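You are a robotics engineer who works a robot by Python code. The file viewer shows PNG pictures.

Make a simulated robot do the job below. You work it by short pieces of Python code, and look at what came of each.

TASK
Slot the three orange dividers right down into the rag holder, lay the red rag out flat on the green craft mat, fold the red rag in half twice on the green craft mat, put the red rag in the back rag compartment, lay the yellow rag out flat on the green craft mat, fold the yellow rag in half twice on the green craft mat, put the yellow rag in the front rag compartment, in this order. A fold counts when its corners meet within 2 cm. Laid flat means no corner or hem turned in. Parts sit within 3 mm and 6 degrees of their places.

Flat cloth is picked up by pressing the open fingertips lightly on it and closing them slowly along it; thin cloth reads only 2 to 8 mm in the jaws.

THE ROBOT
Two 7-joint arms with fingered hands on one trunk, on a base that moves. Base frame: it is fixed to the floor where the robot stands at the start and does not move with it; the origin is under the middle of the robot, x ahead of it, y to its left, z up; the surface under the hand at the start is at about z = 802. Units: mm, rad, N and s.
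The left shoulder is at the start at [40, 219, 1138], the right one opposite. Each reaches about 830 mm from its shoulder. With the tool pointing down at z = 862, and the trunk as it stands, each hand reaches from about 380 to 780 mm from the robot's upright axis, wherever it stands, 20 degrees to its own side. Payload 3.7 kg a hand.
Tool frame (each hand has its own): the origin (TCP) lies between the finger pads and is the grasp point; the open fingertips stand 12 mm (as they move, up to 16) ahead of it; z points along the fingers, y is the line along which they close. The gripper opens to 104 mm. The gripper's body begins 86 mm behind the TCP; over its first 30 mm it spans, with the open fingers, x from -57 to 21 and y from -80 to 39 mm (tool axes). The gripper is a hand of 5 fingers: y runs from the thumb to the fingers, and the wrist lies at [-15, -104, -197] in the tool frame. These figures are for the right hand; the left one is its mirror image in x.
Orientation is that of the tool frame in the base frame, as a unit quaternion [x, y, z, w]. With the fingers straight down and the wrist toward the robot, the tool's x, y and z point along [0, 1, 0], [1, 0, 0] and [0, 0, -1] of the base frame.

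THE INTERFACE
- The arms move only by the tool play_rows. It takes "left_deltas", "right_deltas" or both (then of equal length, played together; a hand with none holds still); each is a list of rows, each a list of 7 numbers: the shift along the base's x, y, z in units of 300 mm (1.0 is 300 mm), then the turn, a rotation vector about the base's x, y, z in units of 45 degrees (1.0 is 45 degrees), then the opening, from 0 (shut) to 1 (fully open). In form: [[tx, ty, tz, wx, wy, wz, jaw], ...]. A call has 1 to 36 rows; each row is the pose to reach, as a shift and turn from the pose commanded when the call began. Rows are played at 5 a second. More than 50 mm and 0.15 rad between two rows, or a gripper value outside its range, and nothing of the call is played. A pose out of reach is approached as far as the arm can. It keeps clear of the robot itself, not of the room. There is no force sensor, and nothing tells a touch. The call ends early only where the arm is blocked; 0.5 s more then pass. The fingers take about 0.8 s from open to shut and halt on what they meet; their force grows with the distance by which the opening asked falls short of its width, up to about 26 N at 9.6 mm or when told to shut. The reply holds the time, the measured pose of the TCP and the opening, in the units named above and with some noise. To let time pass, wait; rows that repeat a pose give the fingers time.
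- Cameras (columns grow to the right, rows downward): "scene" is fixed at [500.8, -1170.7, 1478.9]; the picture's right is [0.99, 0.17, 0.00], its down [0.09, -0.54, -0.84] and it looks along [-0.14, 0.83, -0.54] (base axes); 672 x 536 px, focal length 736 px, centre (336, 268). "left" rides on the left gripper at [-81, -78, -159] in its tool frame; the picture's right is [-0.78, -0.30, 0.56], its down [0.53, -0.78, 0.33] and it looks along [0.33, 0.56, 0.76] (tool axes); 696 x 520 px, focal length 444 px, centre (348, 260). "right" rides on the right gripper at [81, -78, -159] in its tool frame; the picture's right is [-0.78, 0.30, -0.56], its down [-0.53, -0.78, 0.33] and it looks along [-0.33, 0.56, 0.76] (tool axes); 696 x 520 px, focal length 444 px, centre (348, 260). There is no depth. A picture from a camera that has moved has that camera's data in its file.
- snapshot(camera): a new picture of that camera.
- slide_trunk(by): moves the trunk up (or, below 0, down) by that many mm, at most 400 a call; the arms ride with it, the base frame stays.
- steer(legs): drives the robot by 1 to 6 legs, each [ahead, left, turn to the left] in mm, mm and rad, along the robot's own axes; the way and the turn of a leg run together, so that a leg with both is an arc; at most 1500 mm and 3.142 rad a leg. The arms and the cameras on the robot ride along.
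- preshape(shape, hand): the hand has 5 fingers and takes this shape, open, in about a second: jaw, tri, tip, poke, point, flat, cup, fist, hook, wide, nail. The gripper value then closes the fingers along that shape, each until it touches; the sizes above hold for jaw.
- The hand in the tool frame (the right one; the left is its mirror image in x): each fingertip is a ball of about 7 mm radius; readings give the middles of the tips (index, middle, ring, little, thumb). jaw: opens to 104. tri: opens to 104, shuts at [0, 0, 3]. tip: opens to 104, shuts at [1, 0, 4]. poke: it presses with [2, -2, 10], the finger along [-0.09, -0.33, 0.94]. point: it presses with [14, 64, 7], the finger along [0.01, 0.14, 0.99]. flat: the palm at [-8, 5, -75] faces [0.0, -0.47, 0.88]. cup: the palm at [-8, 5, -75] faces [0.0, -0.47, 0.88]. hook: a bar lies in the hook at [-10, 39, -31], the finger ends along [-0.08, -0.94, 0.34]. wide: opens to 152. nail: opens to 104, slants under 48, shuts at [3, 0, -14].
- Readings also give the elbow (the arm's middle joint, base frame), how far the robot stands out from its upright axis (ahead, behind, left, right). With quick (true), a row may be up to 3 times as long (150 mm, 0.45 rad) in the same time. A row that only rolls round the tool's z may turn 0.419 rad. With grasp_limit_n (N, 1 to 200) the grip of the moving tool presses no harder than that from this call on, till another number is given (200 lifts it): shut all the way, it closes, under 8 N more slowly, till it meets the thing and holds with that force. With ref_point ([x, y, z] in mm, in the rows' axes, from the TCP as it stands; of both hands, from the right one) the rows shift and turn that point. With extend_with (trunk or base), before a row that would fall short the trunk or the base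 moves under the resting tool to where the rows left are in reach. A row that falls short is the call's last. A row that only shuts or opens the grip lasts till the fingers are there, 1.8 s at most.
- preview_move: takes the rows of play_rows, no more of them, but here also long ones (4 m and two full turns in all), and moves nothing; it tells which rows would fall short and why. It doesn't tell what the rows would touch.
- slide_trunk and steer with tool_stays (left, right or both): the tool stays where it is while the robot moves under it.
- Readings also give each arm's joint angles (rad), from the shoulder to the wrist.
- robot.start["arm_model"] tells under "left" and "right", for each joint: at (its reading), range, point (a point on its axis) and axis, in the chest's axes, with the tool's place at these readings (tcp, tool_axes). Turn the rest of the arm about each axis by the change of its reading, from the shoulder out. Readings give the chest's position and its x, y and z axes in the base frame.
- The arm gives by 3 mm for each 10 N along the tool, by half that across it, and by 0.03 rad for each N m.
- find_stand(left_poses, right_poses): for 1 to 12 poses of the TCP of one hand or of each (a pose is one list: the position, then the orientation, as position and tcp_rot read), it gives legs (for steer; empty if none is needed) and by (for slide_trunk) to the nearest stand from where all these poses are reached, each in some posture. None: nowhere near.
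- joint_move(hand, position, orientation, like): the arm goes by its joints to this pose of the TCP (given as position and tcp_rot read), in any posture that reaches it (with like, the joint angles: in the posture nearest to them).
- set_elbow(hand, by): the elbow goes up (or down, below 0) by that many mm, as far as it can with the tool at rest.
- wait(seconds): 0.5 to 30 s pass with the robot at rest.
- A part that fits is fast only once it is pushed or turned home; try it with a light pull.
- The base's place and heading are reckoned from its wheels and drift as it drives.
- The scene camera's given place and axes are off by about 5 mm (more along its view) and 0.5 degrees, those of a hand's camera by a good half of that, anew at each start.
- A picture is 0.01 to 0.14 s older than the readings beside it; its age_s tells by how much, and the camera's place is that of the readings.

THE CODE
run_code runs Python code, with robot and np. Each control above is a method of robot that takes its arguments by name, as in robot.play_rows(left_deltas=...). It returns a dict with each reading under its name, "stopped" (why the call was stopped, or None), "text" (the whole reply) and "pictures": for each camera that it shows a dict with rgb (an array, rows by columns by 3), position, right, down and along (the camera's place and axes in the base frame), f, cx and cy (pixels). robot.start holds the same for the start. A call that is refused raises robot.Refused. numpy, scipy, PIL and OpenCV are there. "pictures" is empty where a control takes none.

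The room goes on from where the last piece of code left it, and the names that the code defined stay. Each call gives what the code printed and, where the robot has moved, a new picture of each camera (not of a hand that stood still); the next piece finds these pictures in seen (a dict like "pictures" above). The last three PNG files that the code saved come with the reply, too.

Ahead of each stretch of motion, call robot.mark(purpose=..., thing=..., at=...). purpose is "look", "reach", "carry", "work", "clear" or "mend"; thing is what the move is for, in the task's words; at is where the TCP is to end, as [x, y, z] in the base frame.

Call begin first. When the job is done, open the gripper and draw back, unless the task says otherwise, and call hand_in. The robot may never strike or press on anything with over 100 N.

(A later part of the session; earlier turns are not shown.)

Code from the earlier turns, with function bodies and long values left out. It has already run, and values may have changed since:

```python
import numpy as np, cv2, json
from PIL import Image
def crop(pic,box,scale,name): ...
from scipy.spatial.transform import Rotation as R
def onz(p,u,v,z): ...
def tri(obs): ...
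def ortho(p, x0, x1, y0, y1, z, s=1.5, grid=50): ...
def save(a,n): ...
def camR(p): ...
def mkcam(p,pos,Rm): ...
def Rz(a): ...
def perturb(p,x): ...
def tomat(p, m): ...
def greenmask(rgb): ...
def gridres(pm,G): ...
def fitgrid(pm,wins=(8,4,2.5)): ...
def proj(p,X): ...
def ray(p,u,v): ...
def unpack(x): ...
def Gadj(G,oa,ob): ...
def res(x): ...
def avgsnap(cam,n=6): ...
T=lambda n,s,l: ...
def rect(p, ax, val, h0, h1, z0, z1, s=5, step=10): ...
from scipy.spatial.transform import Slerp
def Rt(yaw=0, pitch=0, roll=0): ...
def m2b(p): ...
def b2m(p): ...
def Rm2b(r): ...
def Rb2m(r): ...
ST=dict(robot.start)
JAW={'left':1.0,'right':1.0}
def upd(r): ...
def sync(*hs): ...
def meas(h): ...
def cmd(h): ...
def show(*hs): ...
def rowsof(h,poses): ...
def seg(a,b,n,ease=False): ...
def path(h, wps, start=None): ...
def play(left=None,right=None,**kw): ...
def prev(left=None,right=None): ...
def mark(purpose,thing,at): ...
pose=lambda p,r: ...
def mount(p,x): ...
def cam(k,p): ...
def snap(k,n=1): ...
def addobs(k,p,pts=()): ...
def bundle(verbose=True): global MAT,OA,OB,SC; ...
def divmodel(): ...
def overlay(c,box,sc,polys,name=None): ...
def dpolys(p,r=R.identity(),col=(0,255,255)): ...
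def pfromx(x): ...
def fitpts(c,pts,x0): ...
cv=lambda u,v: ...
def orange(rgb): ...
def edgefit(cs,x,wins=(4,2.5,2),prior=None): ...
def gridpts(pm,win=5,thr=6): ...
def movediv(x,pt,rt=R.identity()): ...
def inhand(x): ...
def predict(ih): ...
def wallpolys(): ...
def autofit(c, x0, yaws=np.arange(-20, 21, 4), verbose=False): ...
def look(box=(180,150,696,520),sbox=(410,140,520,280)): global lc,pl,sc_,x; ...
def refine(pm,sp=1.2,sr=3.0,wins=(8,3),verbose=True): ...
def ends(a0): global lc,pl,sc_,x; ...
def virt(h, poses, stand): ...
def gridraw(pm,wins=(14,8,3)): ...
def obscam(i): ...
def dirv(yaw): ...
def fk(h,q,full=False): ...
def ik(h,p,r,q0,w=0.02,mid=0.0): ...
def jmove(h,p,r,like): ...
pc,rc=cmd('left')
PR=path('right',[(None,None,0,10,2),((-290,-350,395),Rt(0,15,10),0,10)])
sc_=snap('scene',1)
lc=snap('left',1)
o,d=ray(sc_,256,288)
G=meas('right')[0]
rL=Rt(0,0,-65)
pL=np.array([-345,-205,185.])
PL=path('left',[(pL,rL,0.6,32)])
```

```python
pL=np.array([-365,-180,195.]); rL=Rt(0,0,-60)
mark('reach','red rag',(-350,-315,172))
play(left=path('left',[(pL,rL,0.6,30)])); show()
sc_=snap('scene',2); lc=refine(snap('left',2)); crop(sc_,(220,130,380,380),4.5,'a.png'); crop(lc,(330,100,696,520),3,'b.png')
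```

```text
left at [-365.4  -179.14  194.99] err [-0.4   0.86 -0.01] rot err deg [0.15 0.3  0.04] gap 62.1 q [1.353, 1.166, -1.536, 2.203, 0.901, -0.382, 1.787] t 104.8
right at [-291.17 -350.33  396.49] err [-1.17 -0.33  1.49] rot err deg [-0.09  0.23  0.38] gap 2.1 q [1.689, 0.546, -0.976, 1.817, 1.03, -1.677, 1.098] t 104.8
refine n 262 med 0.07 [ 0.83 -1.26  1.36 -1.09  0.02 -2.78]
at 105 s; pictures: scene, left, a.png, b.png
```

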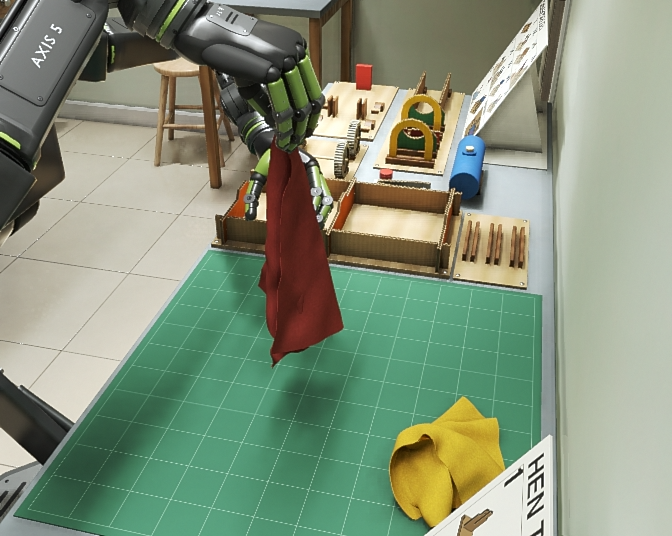

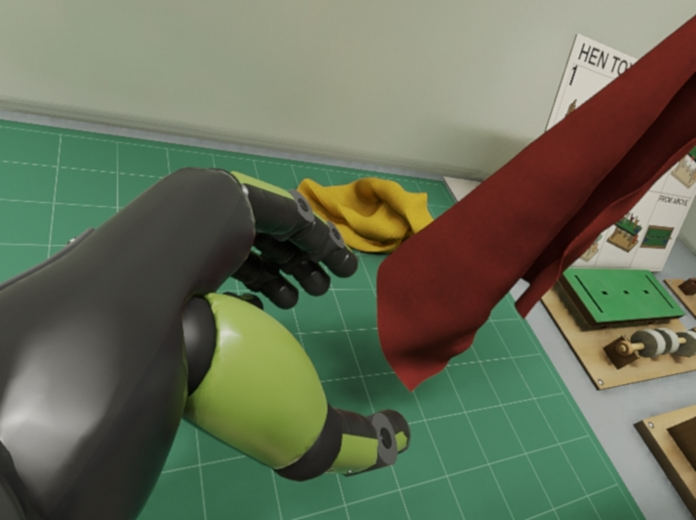

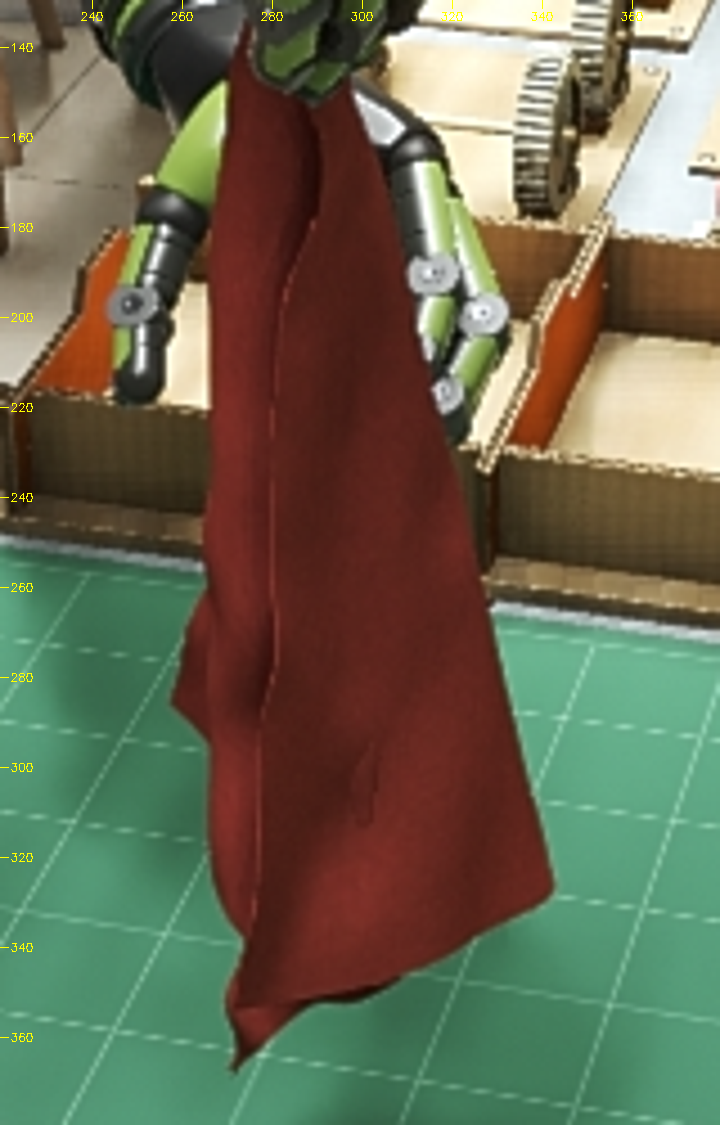

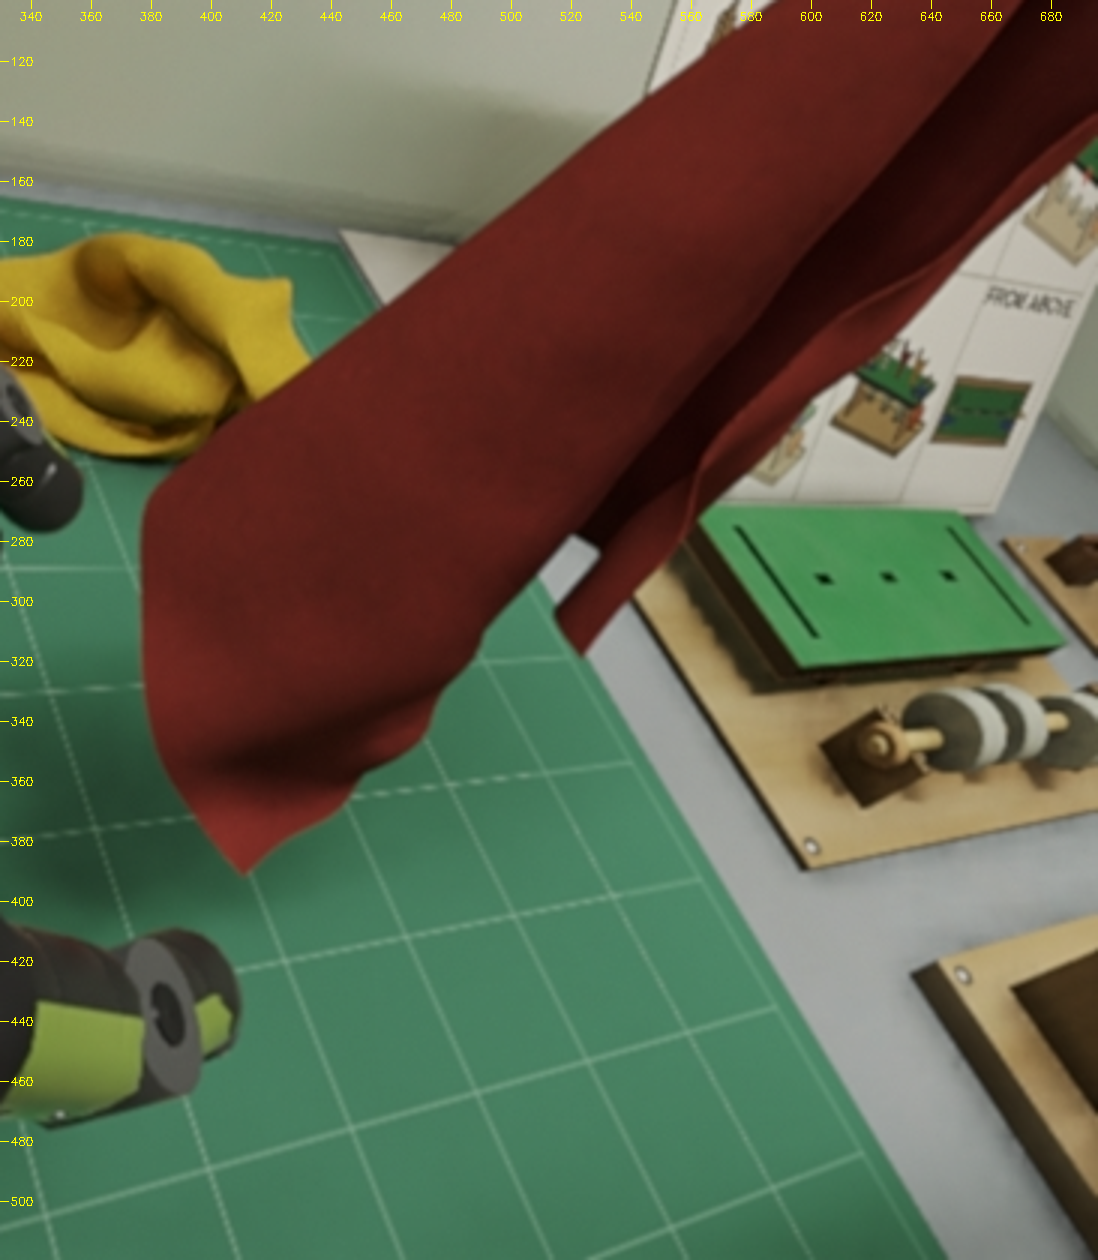

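```python
G=meas('right')[0]
for n,s,l in [('Ch',(257.5,285.5),(523.5,319)),('bottom',(271,368),(411,391)),('bottom2',(272,353),(411,391)),('fold',(342.5,327),(379,266))]:
    X,e=tri([(sc_,*s),(lc,*l)]); print(n,X,e,np.linalg.norm(X-G))
rc_=refine(snap('right',2)); crop(rc_,(40,290,420,520),3.5,'a.png')
def epi(c1,uv,c2,box,sc,name,ds):
    o,d=ray(c1,*uv); x0,y0,x1,y1=box
    a=np.array(Image.fromarray(c2['rgb']).crop(box).resize((int((x1-x0)*sc),int((y1-y0)*sc)),Image.BICUBIC))
    for t in ds:
        X=o+d*t;u=(proj(c2,X)-[x0-.5,y0-.5])*sc; cv2.circle(a,tuple(u.astype(int).tolist()),2,(0,255,255),-1); cv2.putText(a,'%d,%d,%d'%tuple(X),(int(u[0])+4,int(u[1])),0,0.35,(255,255,0),1)
    save(a,name)
epi(lc,(523.5,319),sc_,(220,230,380,380),7,'b.png',range(280,460,15))
```

```text
Ch [-348.9 -314.6  177.2] [0.1, 0.1] 229.56031526696088
bottom [-337.9 -311.8   47.5] [0.4, 0.4] 354.20812419519206
bottom2 [-341.4 -300.    62.1] [1.3, 1.3] 341.8681231420038
fold [-251.9 -281.6  107.3] [1.2, 1.2] 299.8302143633603
refine n 226 med 0.03 [-0.02 -0.61 -1.64  0.01 -0.14 -0.75]
at 105 s; pictures: a.png, b.png
```

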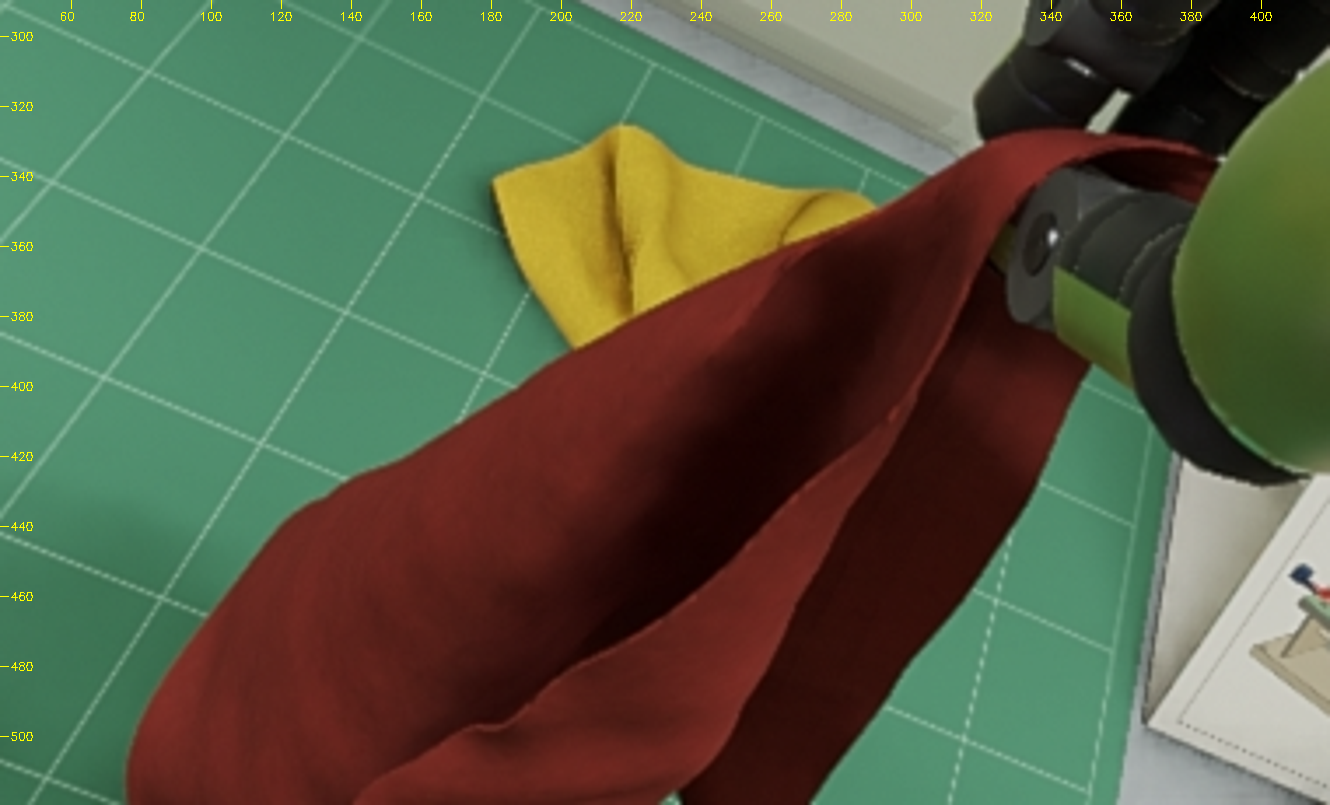

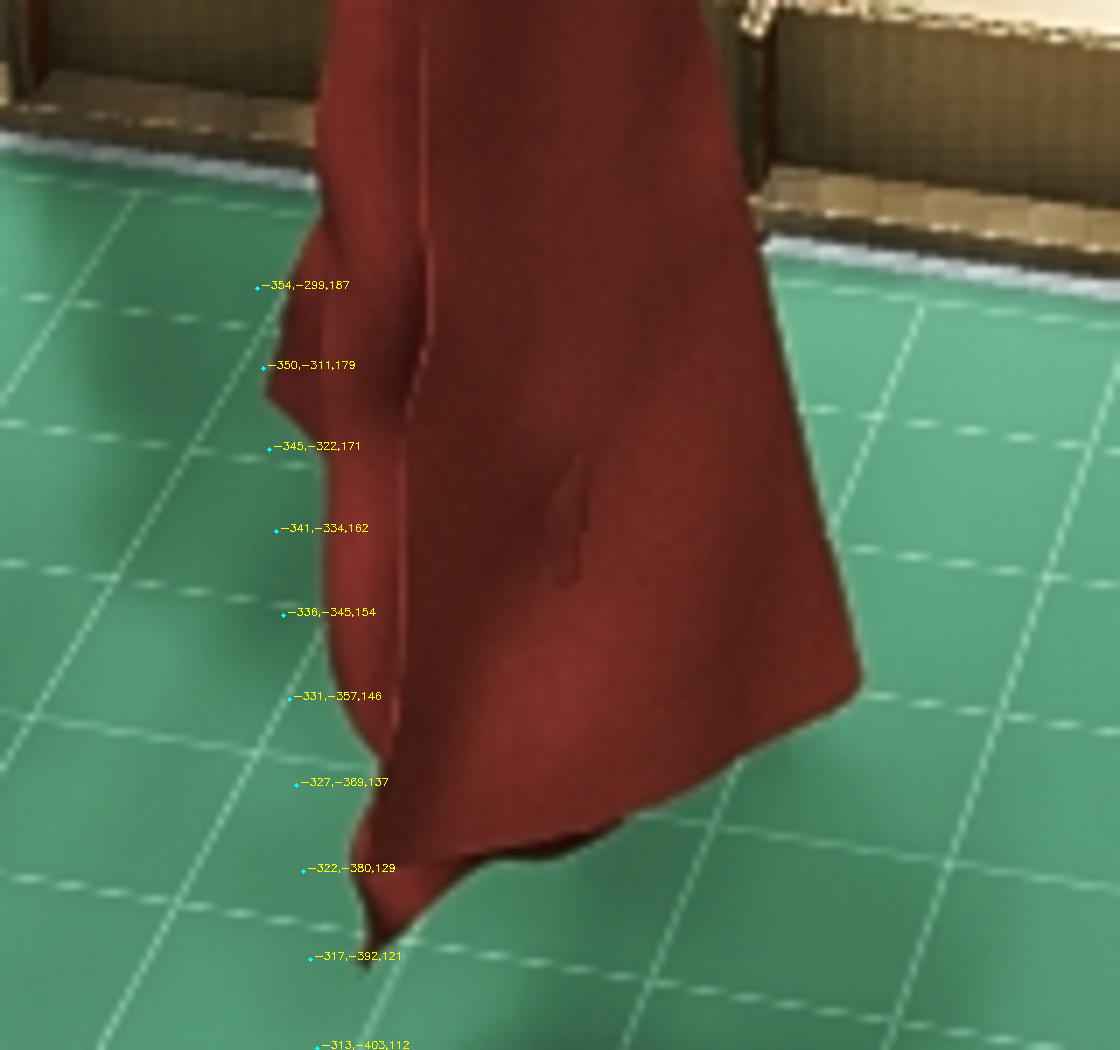

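```python
lc0=lc
Ch=np.array([-349,-315,177.]); rL=Rt(18,0,-72); zL=rL.apply([0,0,1])
gL=Ch+[2,-12,17]
play(left=path('left',[(gL-55*zL,rL,0.35,25)])); show()
sc_=snap('scene',2); lc=refine(snap('left',2)); crop(lc,(300,150,620,450),4,'b.png'); crop(lc0,(440,200,620,380),6,'a.png')
```

```text
left at [-364.82 -276.46  212.39] err [-1.66  0.79  1.4 ] rot err deg [-0.18  0.13 -0.14] gap 37.2 q [0.946, 0.742, -1.229, 2.337, 0.065, -1.0, 2.496] t 106.8
right at [-291.44 -350.75  396.59] err [-1.44 -0.75  1.59] rot err deg [-0.01  0.16  0.38] gap 2.1 q [1.707, 0.552, -0.991, 1.812, 1.044, -1.669, 1.103] t 106.8
refine n 145 med 0.05 [ 2.13 -1.86  2.43  1.87 -0.18  0.  ]
at 107 s; pictures: scene, left, b.png, a.png
```

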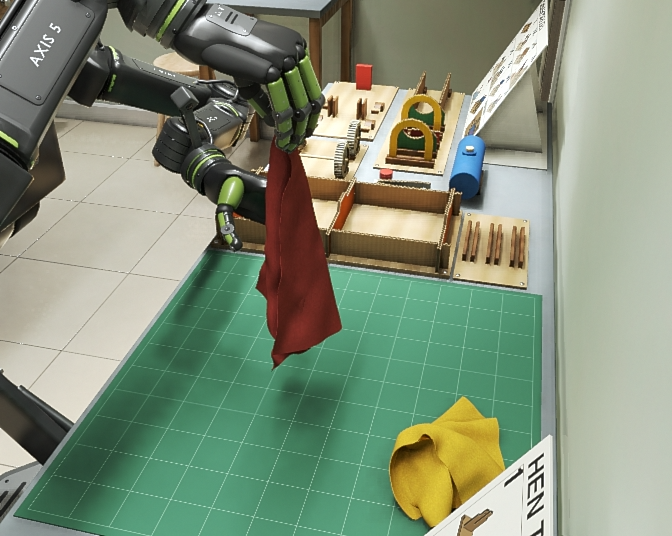

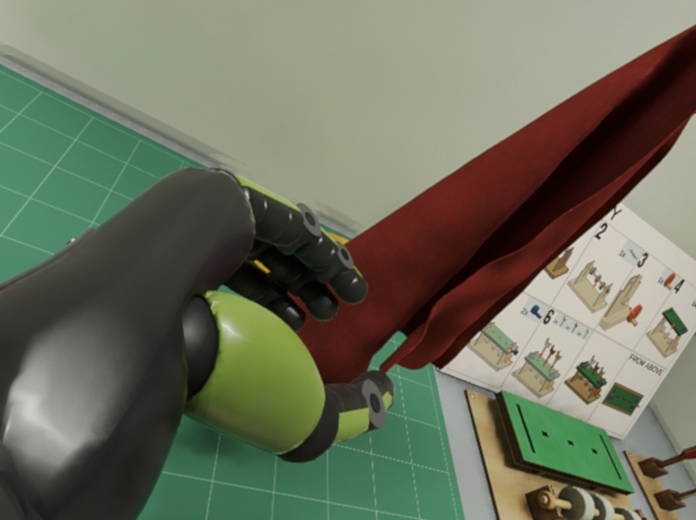

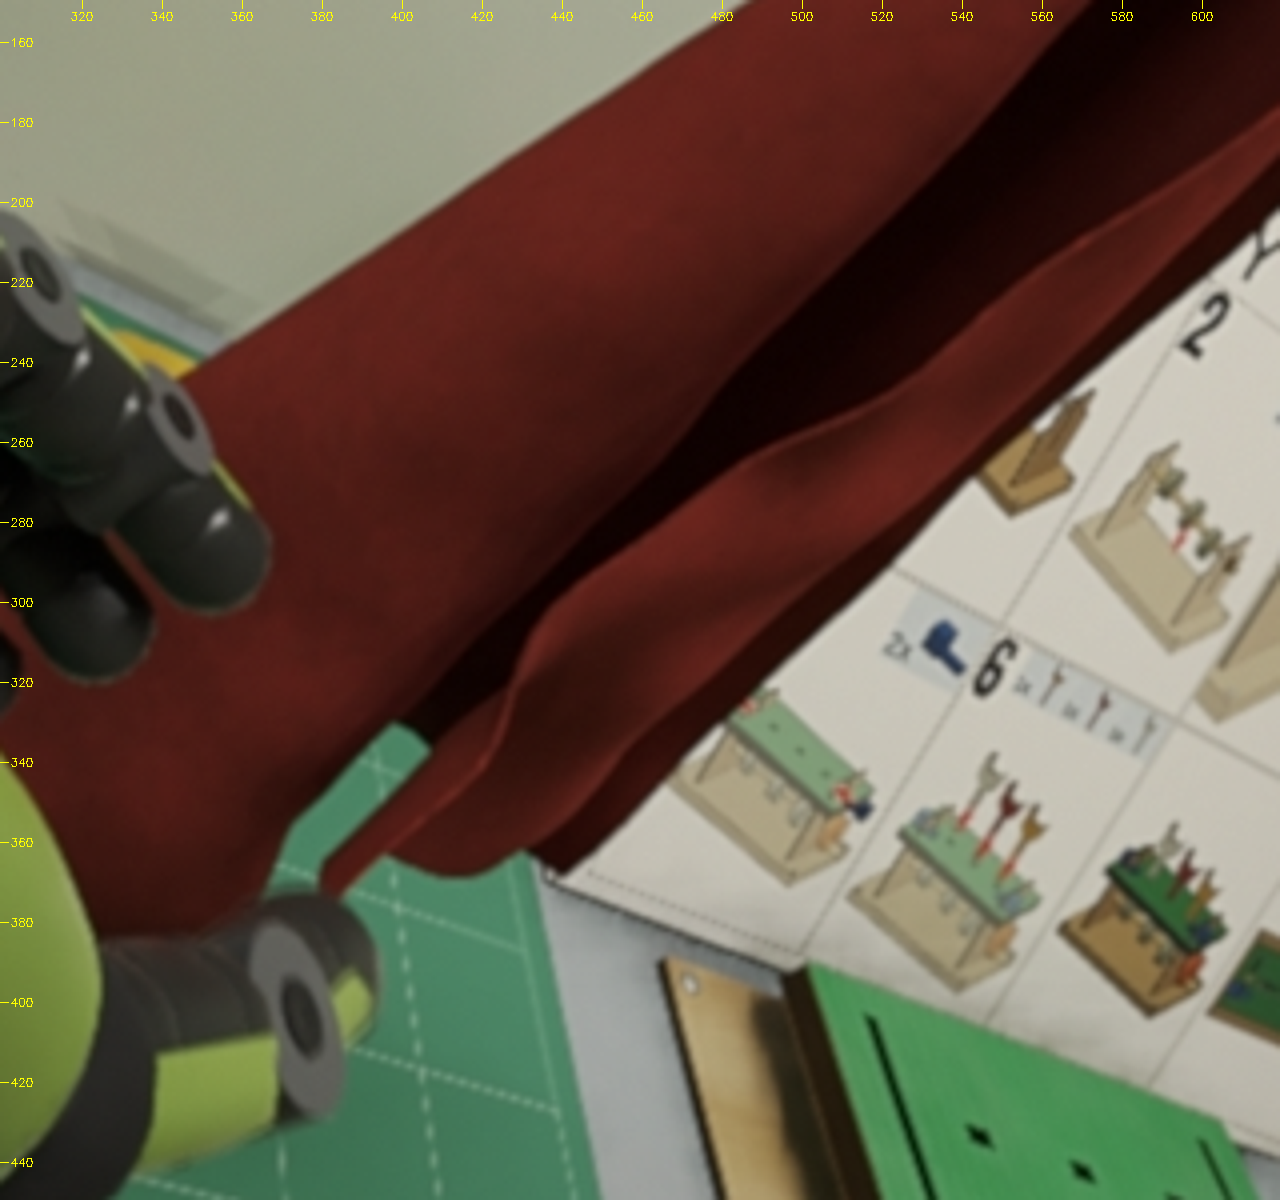

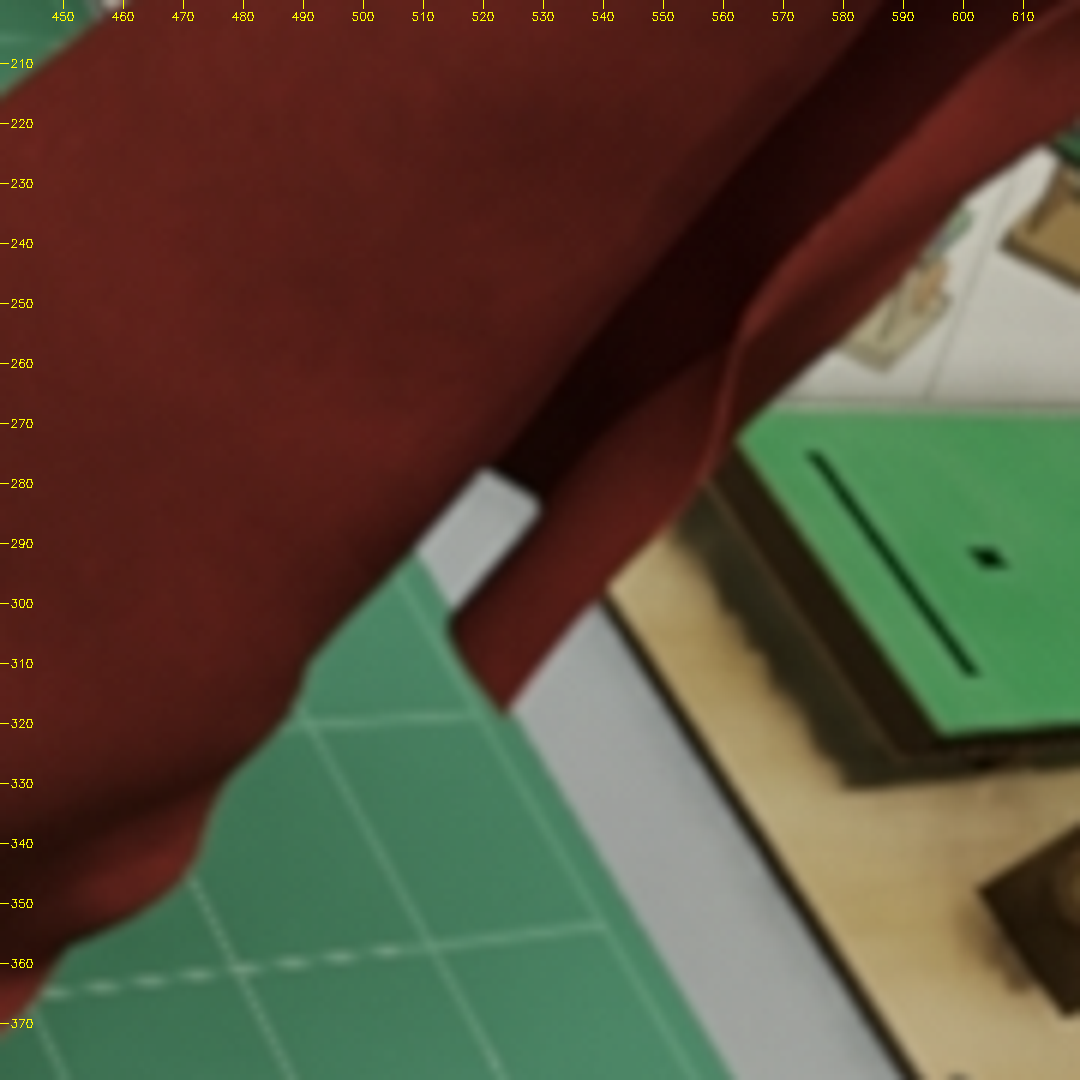

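```python
for n,a_,b_ in [('bend',(514,304),(380,366)),('kink1',(558,278),(421,341)),('kink2',(565,252),(436,303)),('main',(520,278),(398,330)),('gap',(530,284),(407,337)),('mainlow',(491,311),(372,356))]:
    print(n,tri([(lc0,*a_),(lc,*b_)]))
print(proj(lc,Ch), lc0['position'],lc['position'])
crop(sc_,(220,230,320,350),8,'a.png')
```

```text
bend (array([-328.8, -334.9,  161.5]), [0.7, 0.7])
kink1 (array([-336.6, -330.8,  201.8]), [1.0, 1.0])
kink2 (array([-329.3, -323.7,  221. ]), [1.2, 1.2])
main (array([-317.3, -333.2,  180.2]), [1.9, 1.9])
gap (array([-323.7, -335.9,  183.1]), [2.6, 2.6])
mainlow (array([-318.7, -335.4,  147.1]), [5.5, 5.5])
[372.67 373.45] [-440.97  -83.41  343.62] [-475.15 -181.37  336.46]
at 107 s; pictures: a.png
```

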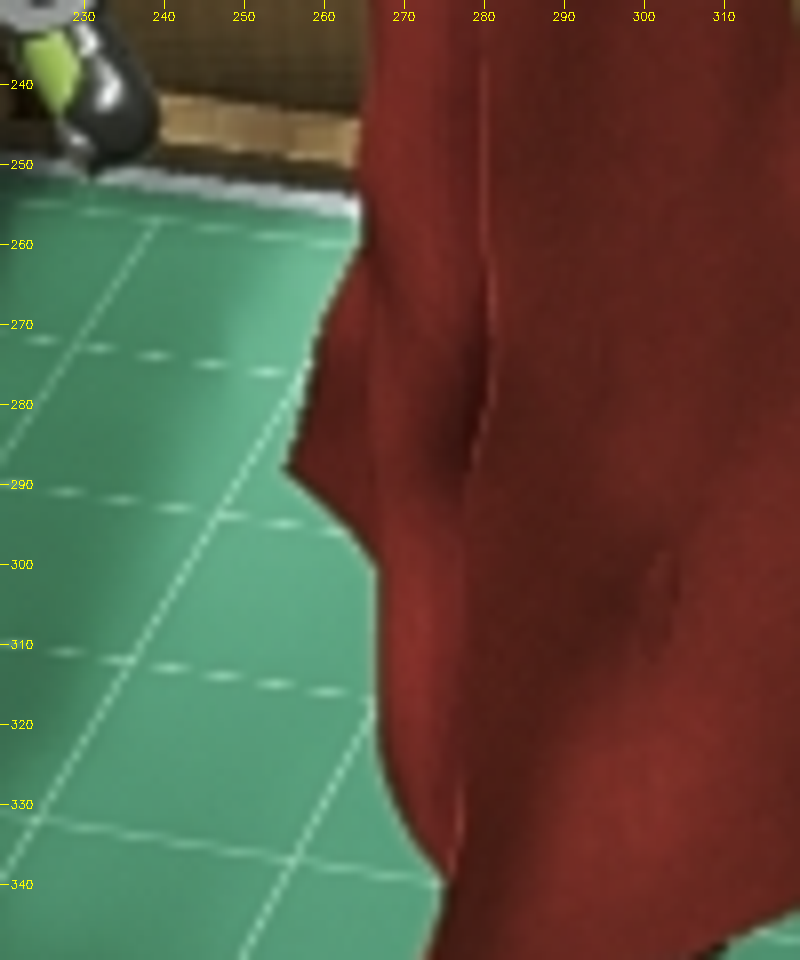

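```python
rL=Rt(30,0,-75); zL=rL.apply([0,0,1]); gL=np.array([-336,-332,183.])-2*zL
PL=path('left',[(gL-35*zL,rL,0.3,12),(gL,rL,0.3,12)]); t=prev(left=PL); print(t[:300])
if t.startswith('every'):
    mark('reach','red rag',gL); play(left=PL); show('left')
    lc=refine(snap('left',2)); sc_=snap('scene',2); crop(lc,(260,200,520,450),4,'b.png'); crop(sc_,(220,230,320,350),8,'a.png')
```

```text
every row is in reach
left fingertips at the last pose, as now bent (base frame): [[330.0, -474.0, 991.0], [328.0, -470.0, 975.0], [325.0, -463.0, 960.0], [321.0, -448.0, 948.0], [283.0, -494.0, 986.0]]
left at [-338.3  -328.64  183.29] err [-1.34  1.68 -0.23] rot err deg [-0.15  0.14 -0.18] gap 31.9 q [0.846, 0.426, -1.286, 2.157, -0.258, -1.258, 2.594] t 110.0
refine n 150 med 0.05 [ 1.01 -2.8   2.46  1.53  1.26 -0.05]
at 110 s; pictures: scene, left, b.png, a.png
```

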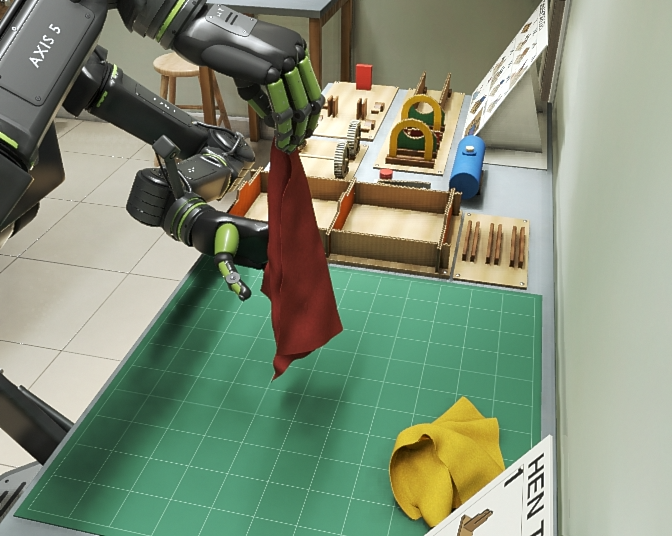

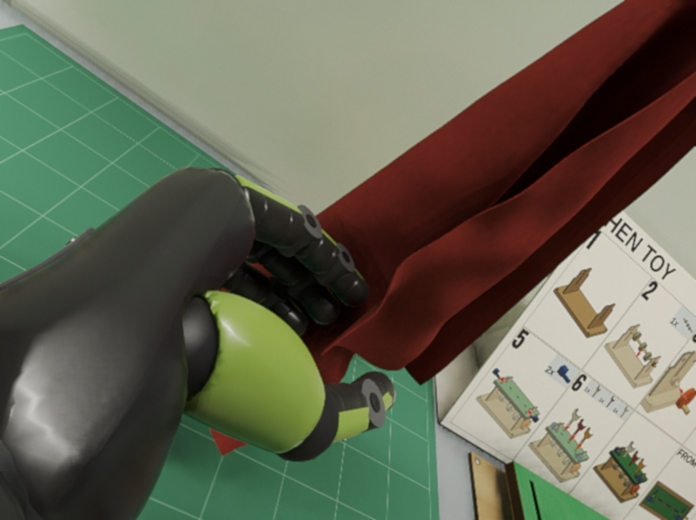

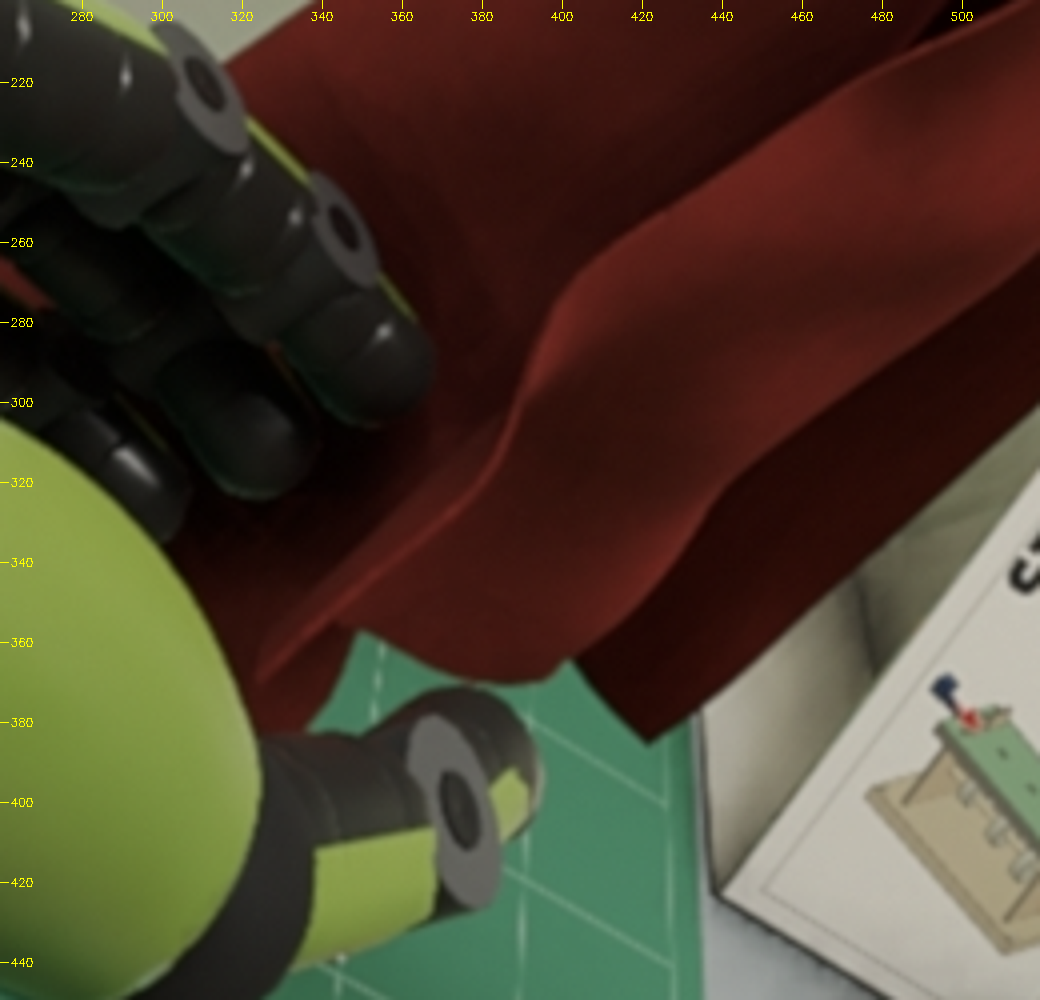

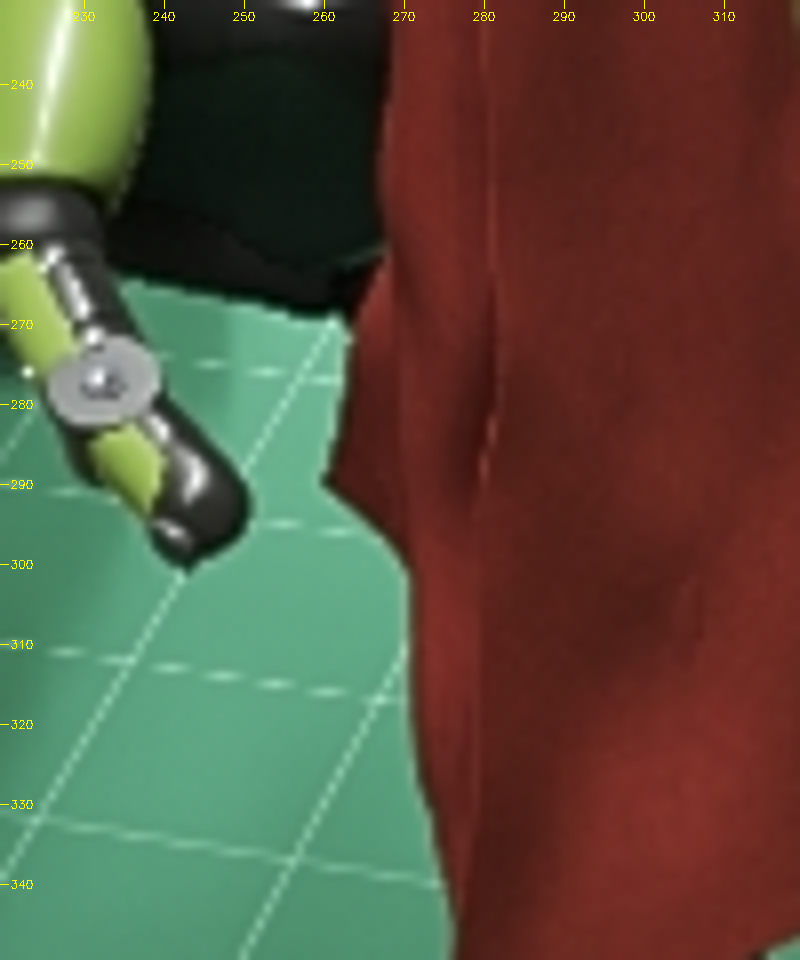

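```python
tp,tr=meas('left')
X,e=tri([(sc_,260,290),(lc,324,370)]); print(X,e,tr.inv().apply(X-tp)); print(ST['left_fingertips'])
print(proj(lc,tp+tr.apply(np.array(ST['left_fingertips']))))
```

```text
[-346.4 -322.2  174. ] [3.4, 3.4] [11.47 -3.79 -6.89]
[[-5.8, 22.3, 4.7], [11.0, 23.0, 4.1], [28.1, 23.1, -1.0], [43.5, 24.8, -12.1], [-0.5, -23.1, 2.9]]
[[352.11 296.37]
 [322.91 312.97]
 [288.88 328.06]
 [248.22 335.69]
 [373.33 395.63]]
at 110 s; pictures: none, as the robot has not moved
```

```python
pc,rc=cmd('left'); g2=pc+rc.apply([1,-2,9])
play(left=path('left',[(g2,rc,0.2,5),(g2,rc,0.0,5,2)]),grasp_limit_n=8)
show('left'); print(ST['left_fingertips'],ST['right_fingertips'])
lc=snap('left',2); crop(lc,(260,200,520,450),4,'b.png')
```

```text
left at [-336.17 -338.51  179.79] err [-1.69  0.12 -0.43] rot err deg [-0.15  0.14 -0.18] gap 7.0 q [0.841, 0.396, -1.292, 2.126, -0.272, -1.253, 2.594] t 114.4
[[-5.9, 8.9, 3.5], [11.4, 9.5, 2.6], [26.8, 5.5, -0.2], [41.4, 8.9, -11.7], [-1.3, -5.0, 0.7]] [[5.6, 7.4, 3.6], [-10.9, 4.3, 3.6], [-26.4, 1.0, 1.4], [-43.8, 3.2, -12.1], [0.0, -4.5, 0.9]]
at 114 s; pictures: scene, left, b.png
```

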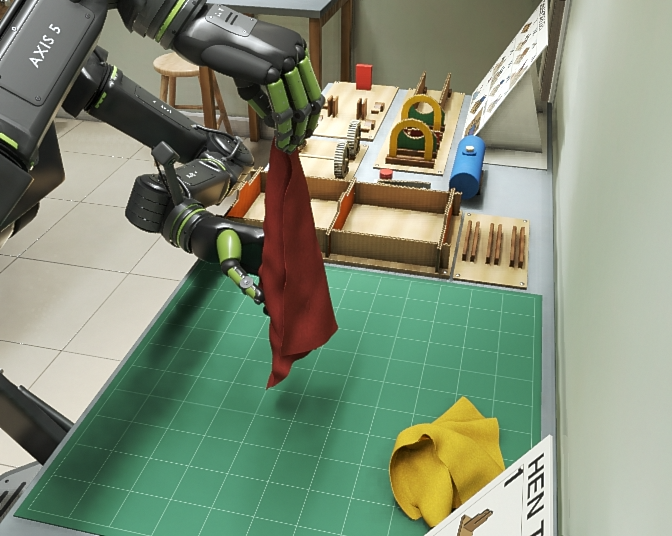

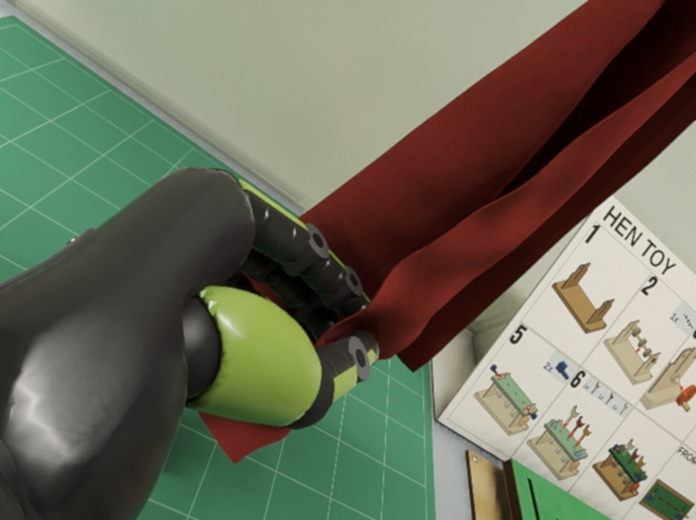

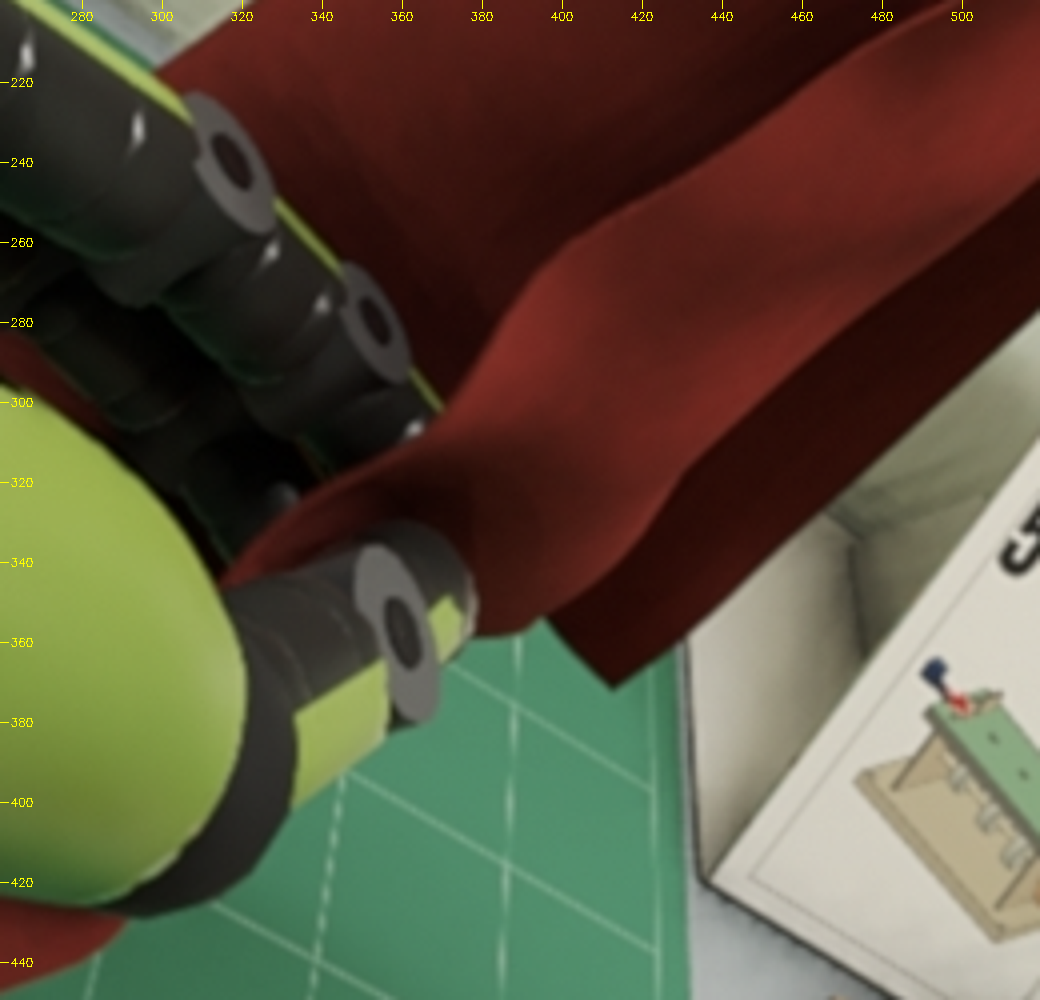

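```python
BCEN=-205
pR0,rR0=cmd('right'); pL0,rL0=cmd('left')
pR1=np.array([-235,BCEN-110,315.]); rR1=Rt(0,10,25); pL1=np.array([-235,BCEN+110,315.]); rL1=Rt(0,10,-25)
n=14; PR=seg((pR0,rR0,0),(pR1,rR1,0),n,True); PL=[]
v0=pL0-pR0; v1=pL1-pR1; sl=Slerp([0,1],R.concatenate([rL0,rL1]))
for i in range(n):
    t=(i+1)/n; t=0.5*t+0.5*(3*t*t-2*t**3); v=v0*(1-t)+v1*t; v*=(220-12*np.sin(np.pi*t))/np.linalg.norm(v)
    PL.append((PR[i][0]+v,sl(t),0))
t=prev(left=PL,right=PR); print(t[:300]); print(min(p[0][2] for p in PL))
ends_=[(-180,260,10),(-320,130,20),(-450,25,30)]
print(prev(left=PL+[((a,BCEN+112,z),Rt(0,p,-25),0) for a,z,p in ends_],right=PR+[((a,BCEN-112,z),Rt(0,p,25),0) for a,z,p in ends_])[:500])
if t.startswith('every'):
    mark('work','red rag',pL1); play(left=PL,right=PR); show(); print(ST['left_fingertips'],ST['right_fingertips'])
    sc_=snap('scene',1); crop(sc_,(240,80,480,400),3.5,'a.png')
```

```text
every row is in reach
left fingertips at the last pose, as now bent (base frame): [[433.0, -261.0, 1119.0], [434.0, -245.0, 1112.0], [433.0, -228.0, 1107.0], [435.0, -211.0, 1112.0], [419.0, -254.0, 1117.0]]
right fingertips at the last pose, as now bent (base frame): [[417.0, -468.0, 1119.0], [414.
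177.97445167915146
every row is in reach
left fingertips at the last pose, as now bent (base frame): [[218.0, -243.0, 832.0], [221.0, -227.0, 826.0], [222.0, -211.0, 820.0], [222.0, -193.0, 825.0], [206.0, -236.0, 825.0]]
right fingertips at the last pose, as now bent (base frame): [[202.0, -454.0, 832.0], [201.0, -470.0, 825.0], [199.0, -485.0, 819.0], [197.0, -505.0, 824.0], [190.0, -460.0, 825.0]]
left at [-236.14  -95.18  315.79] err [-1.14 -0.18  0.79] rot err deg [0.01 0.03 0.11] gap 5.4 q [1.698, 0.916, -1.335, 1.735, 1.323, -1.049, 1.018] t 118.9
right at [-238.1  -315.42  314.09] err [-3.1  -0.42 -0.91] rot err deg [-0.15  0.12  0.36] gap 2.1 q [1.44, 0.541, -0.965, 1.707, 0.997, -1.351, 1.121] t 118.9
[[-5.9, 8.8, 4.3], [11.1, 8.3, 3.2], [27.2, 5.0, -0.4], [40.9, 6.0, -12.3], [-1.3, -5.0, 0.7]] [[5.9, 7.1, 3.6], [-10.9, 4.3, 3.6], [-26.4, 1.0, 1.4], [-43.8, 3.2, -12.1], [0.0, -4.5, 0.9]]
at 119 s; pictures: scene, right, left, a.png
```

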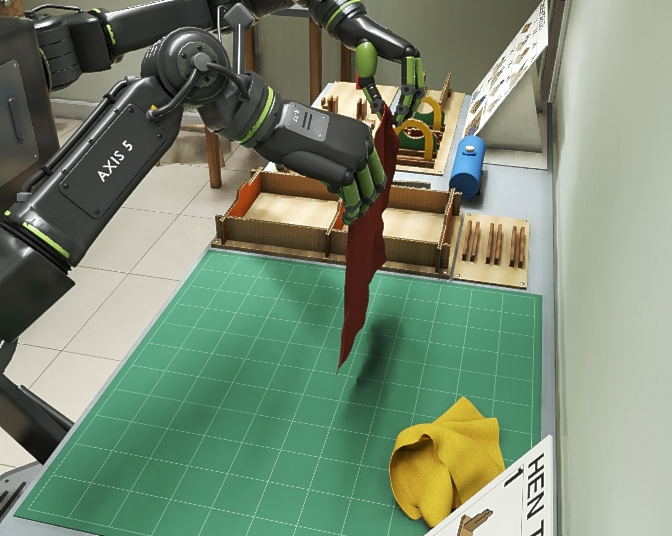

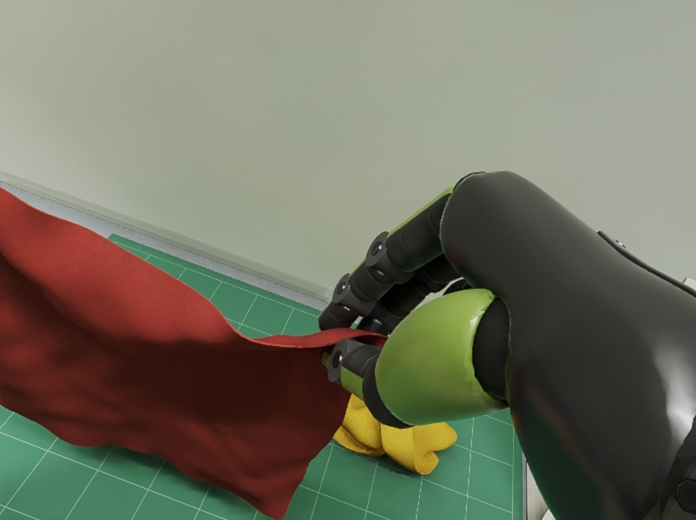

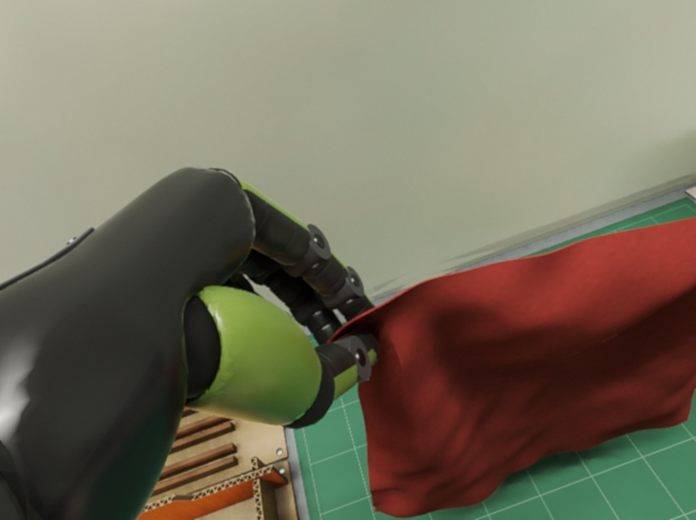

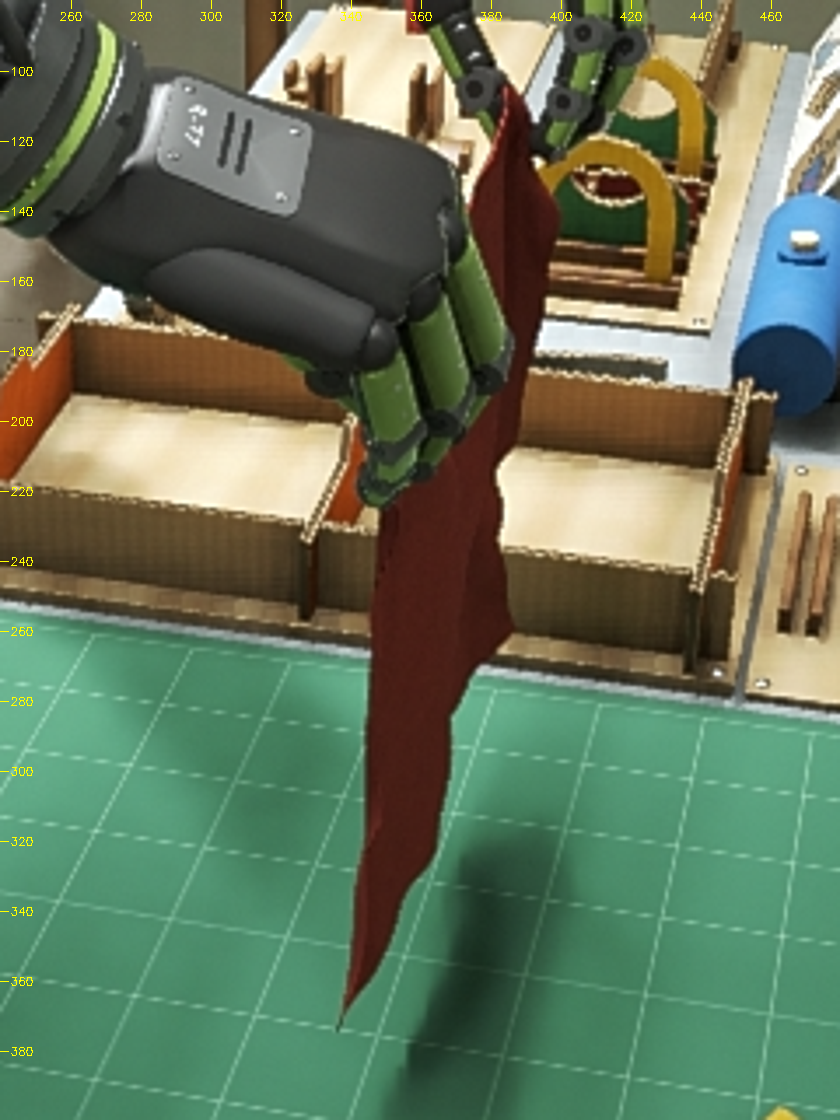

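```python
rc_=refine(snap('right',1)); lc=refine(snap('left',1))
print(tri([(sc_,336,374),(rc_,283,521)]),tri([(sc_,386,260),(lc,375,510)]))
def both(wps,bc=None,**kw):
    # wps: (a,halfwidth,z,pitch,roll,jaw,step)
    bc=BCEN if bc is None else bc
    PL=[];PR=[];cl=(*cmd('left'),JAW['left']);cr=(*cmd('right'),JAW['right'])
    for w in wps:
        a,hw,z,pi,ro,j,st=w[:7]; yw=w[7] if len(w)>7 else 0
        tl=(np.array([a,bc+hw,z],float),Rt(-yw,pi,-ro),j);tr=(np.array([a,bc-hw,z],float),Rt(yw,pi,ro),j)
        n=max(len(path('left',[(*tl,st)],cl)),len(path('right',[(*tr,st)],cr)))
        PL+=seg(cl,tl,n);PR+=seg(cr,tr,n);cl,cr=tl,tr
    return PL,PR
PL,PR=both([(-185,113,295,10,22,0,18),(-175,114,272,10,20,0,12),(-215,114,236,14,20,0,18),(-285,114,168,20,18,0,24),(-355,114,100,26,15,0,24),(-420,114,48,32,12,0,20),(-452,114,24,35,10,0,12)])
t=prev(left=PL,right=PR); print(len(PL),t[:200])
if t.startswith('every'):
    mark('work','red rag',PL[-1][0]); play(left=PL,right=PR); show(); print(ST['left_fingertips'],ST['right_fingertips'])
    sc_=snap('scene',1); save(ortho(sc_,-560,-100,-450,10,2,2.5),'a.png')
```

```text
refine n 106 med 0.04 [ 1.79 -0.5  -1.11 -0.97  2.83  0.59]
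refine n 56 med 0.03 [ 1.54 -0.74  1.03  0.    0.69 -1.62]
(array([-249.3, -324.3,   66.5]), [0.6, 0.6]) (array([-233.7,  -58.1,   73.1]), [0.3, 0.3])
28 every row is in reach
left fingertips at the last pose, as now bent (base frame): [[217.0, -240.0, 830.0], [218.0, -224.0, 828.0], [217.0, -207.0, 826.0], [214.0, -190.0, 834.0], [205.0, -234.0, 824.0
left at [-453.53  -89.79   22.89] err [-1.53  1.21 -1.11] rot err deg [ 0.02  0.35 -0.05] gap 5.4 q [0.689, 1.114, -1.751, 2.421, -0.771, -1.295, 1.925] t 126.3
right at [-454.05 -318.65   24.09] err [-2.05  0.35  0.09] rot err deg [-0.24  0.3   0.17] gap 2.1 q [0.557, 0.675, -1.588, 2.334, -0.707, -1.497, 1.623] t 126.3
[[-5.9, 8.8, 4.3], [11.1, 8.3, 3.2], [27.2, 5.0, -0.4], [40.9, 6.0, -12.3], [-1.3, -5.0, 0.7]] [[5.9, 7.1, 3.6], [-10.9, 4.3, 3.6], [-26.4, 1.0, 1.4], [-43.8, 3.2, -12.1], [0.0, -4.5, 0.9]]
at 126 s; pictures: scene, right, left, a.png
```

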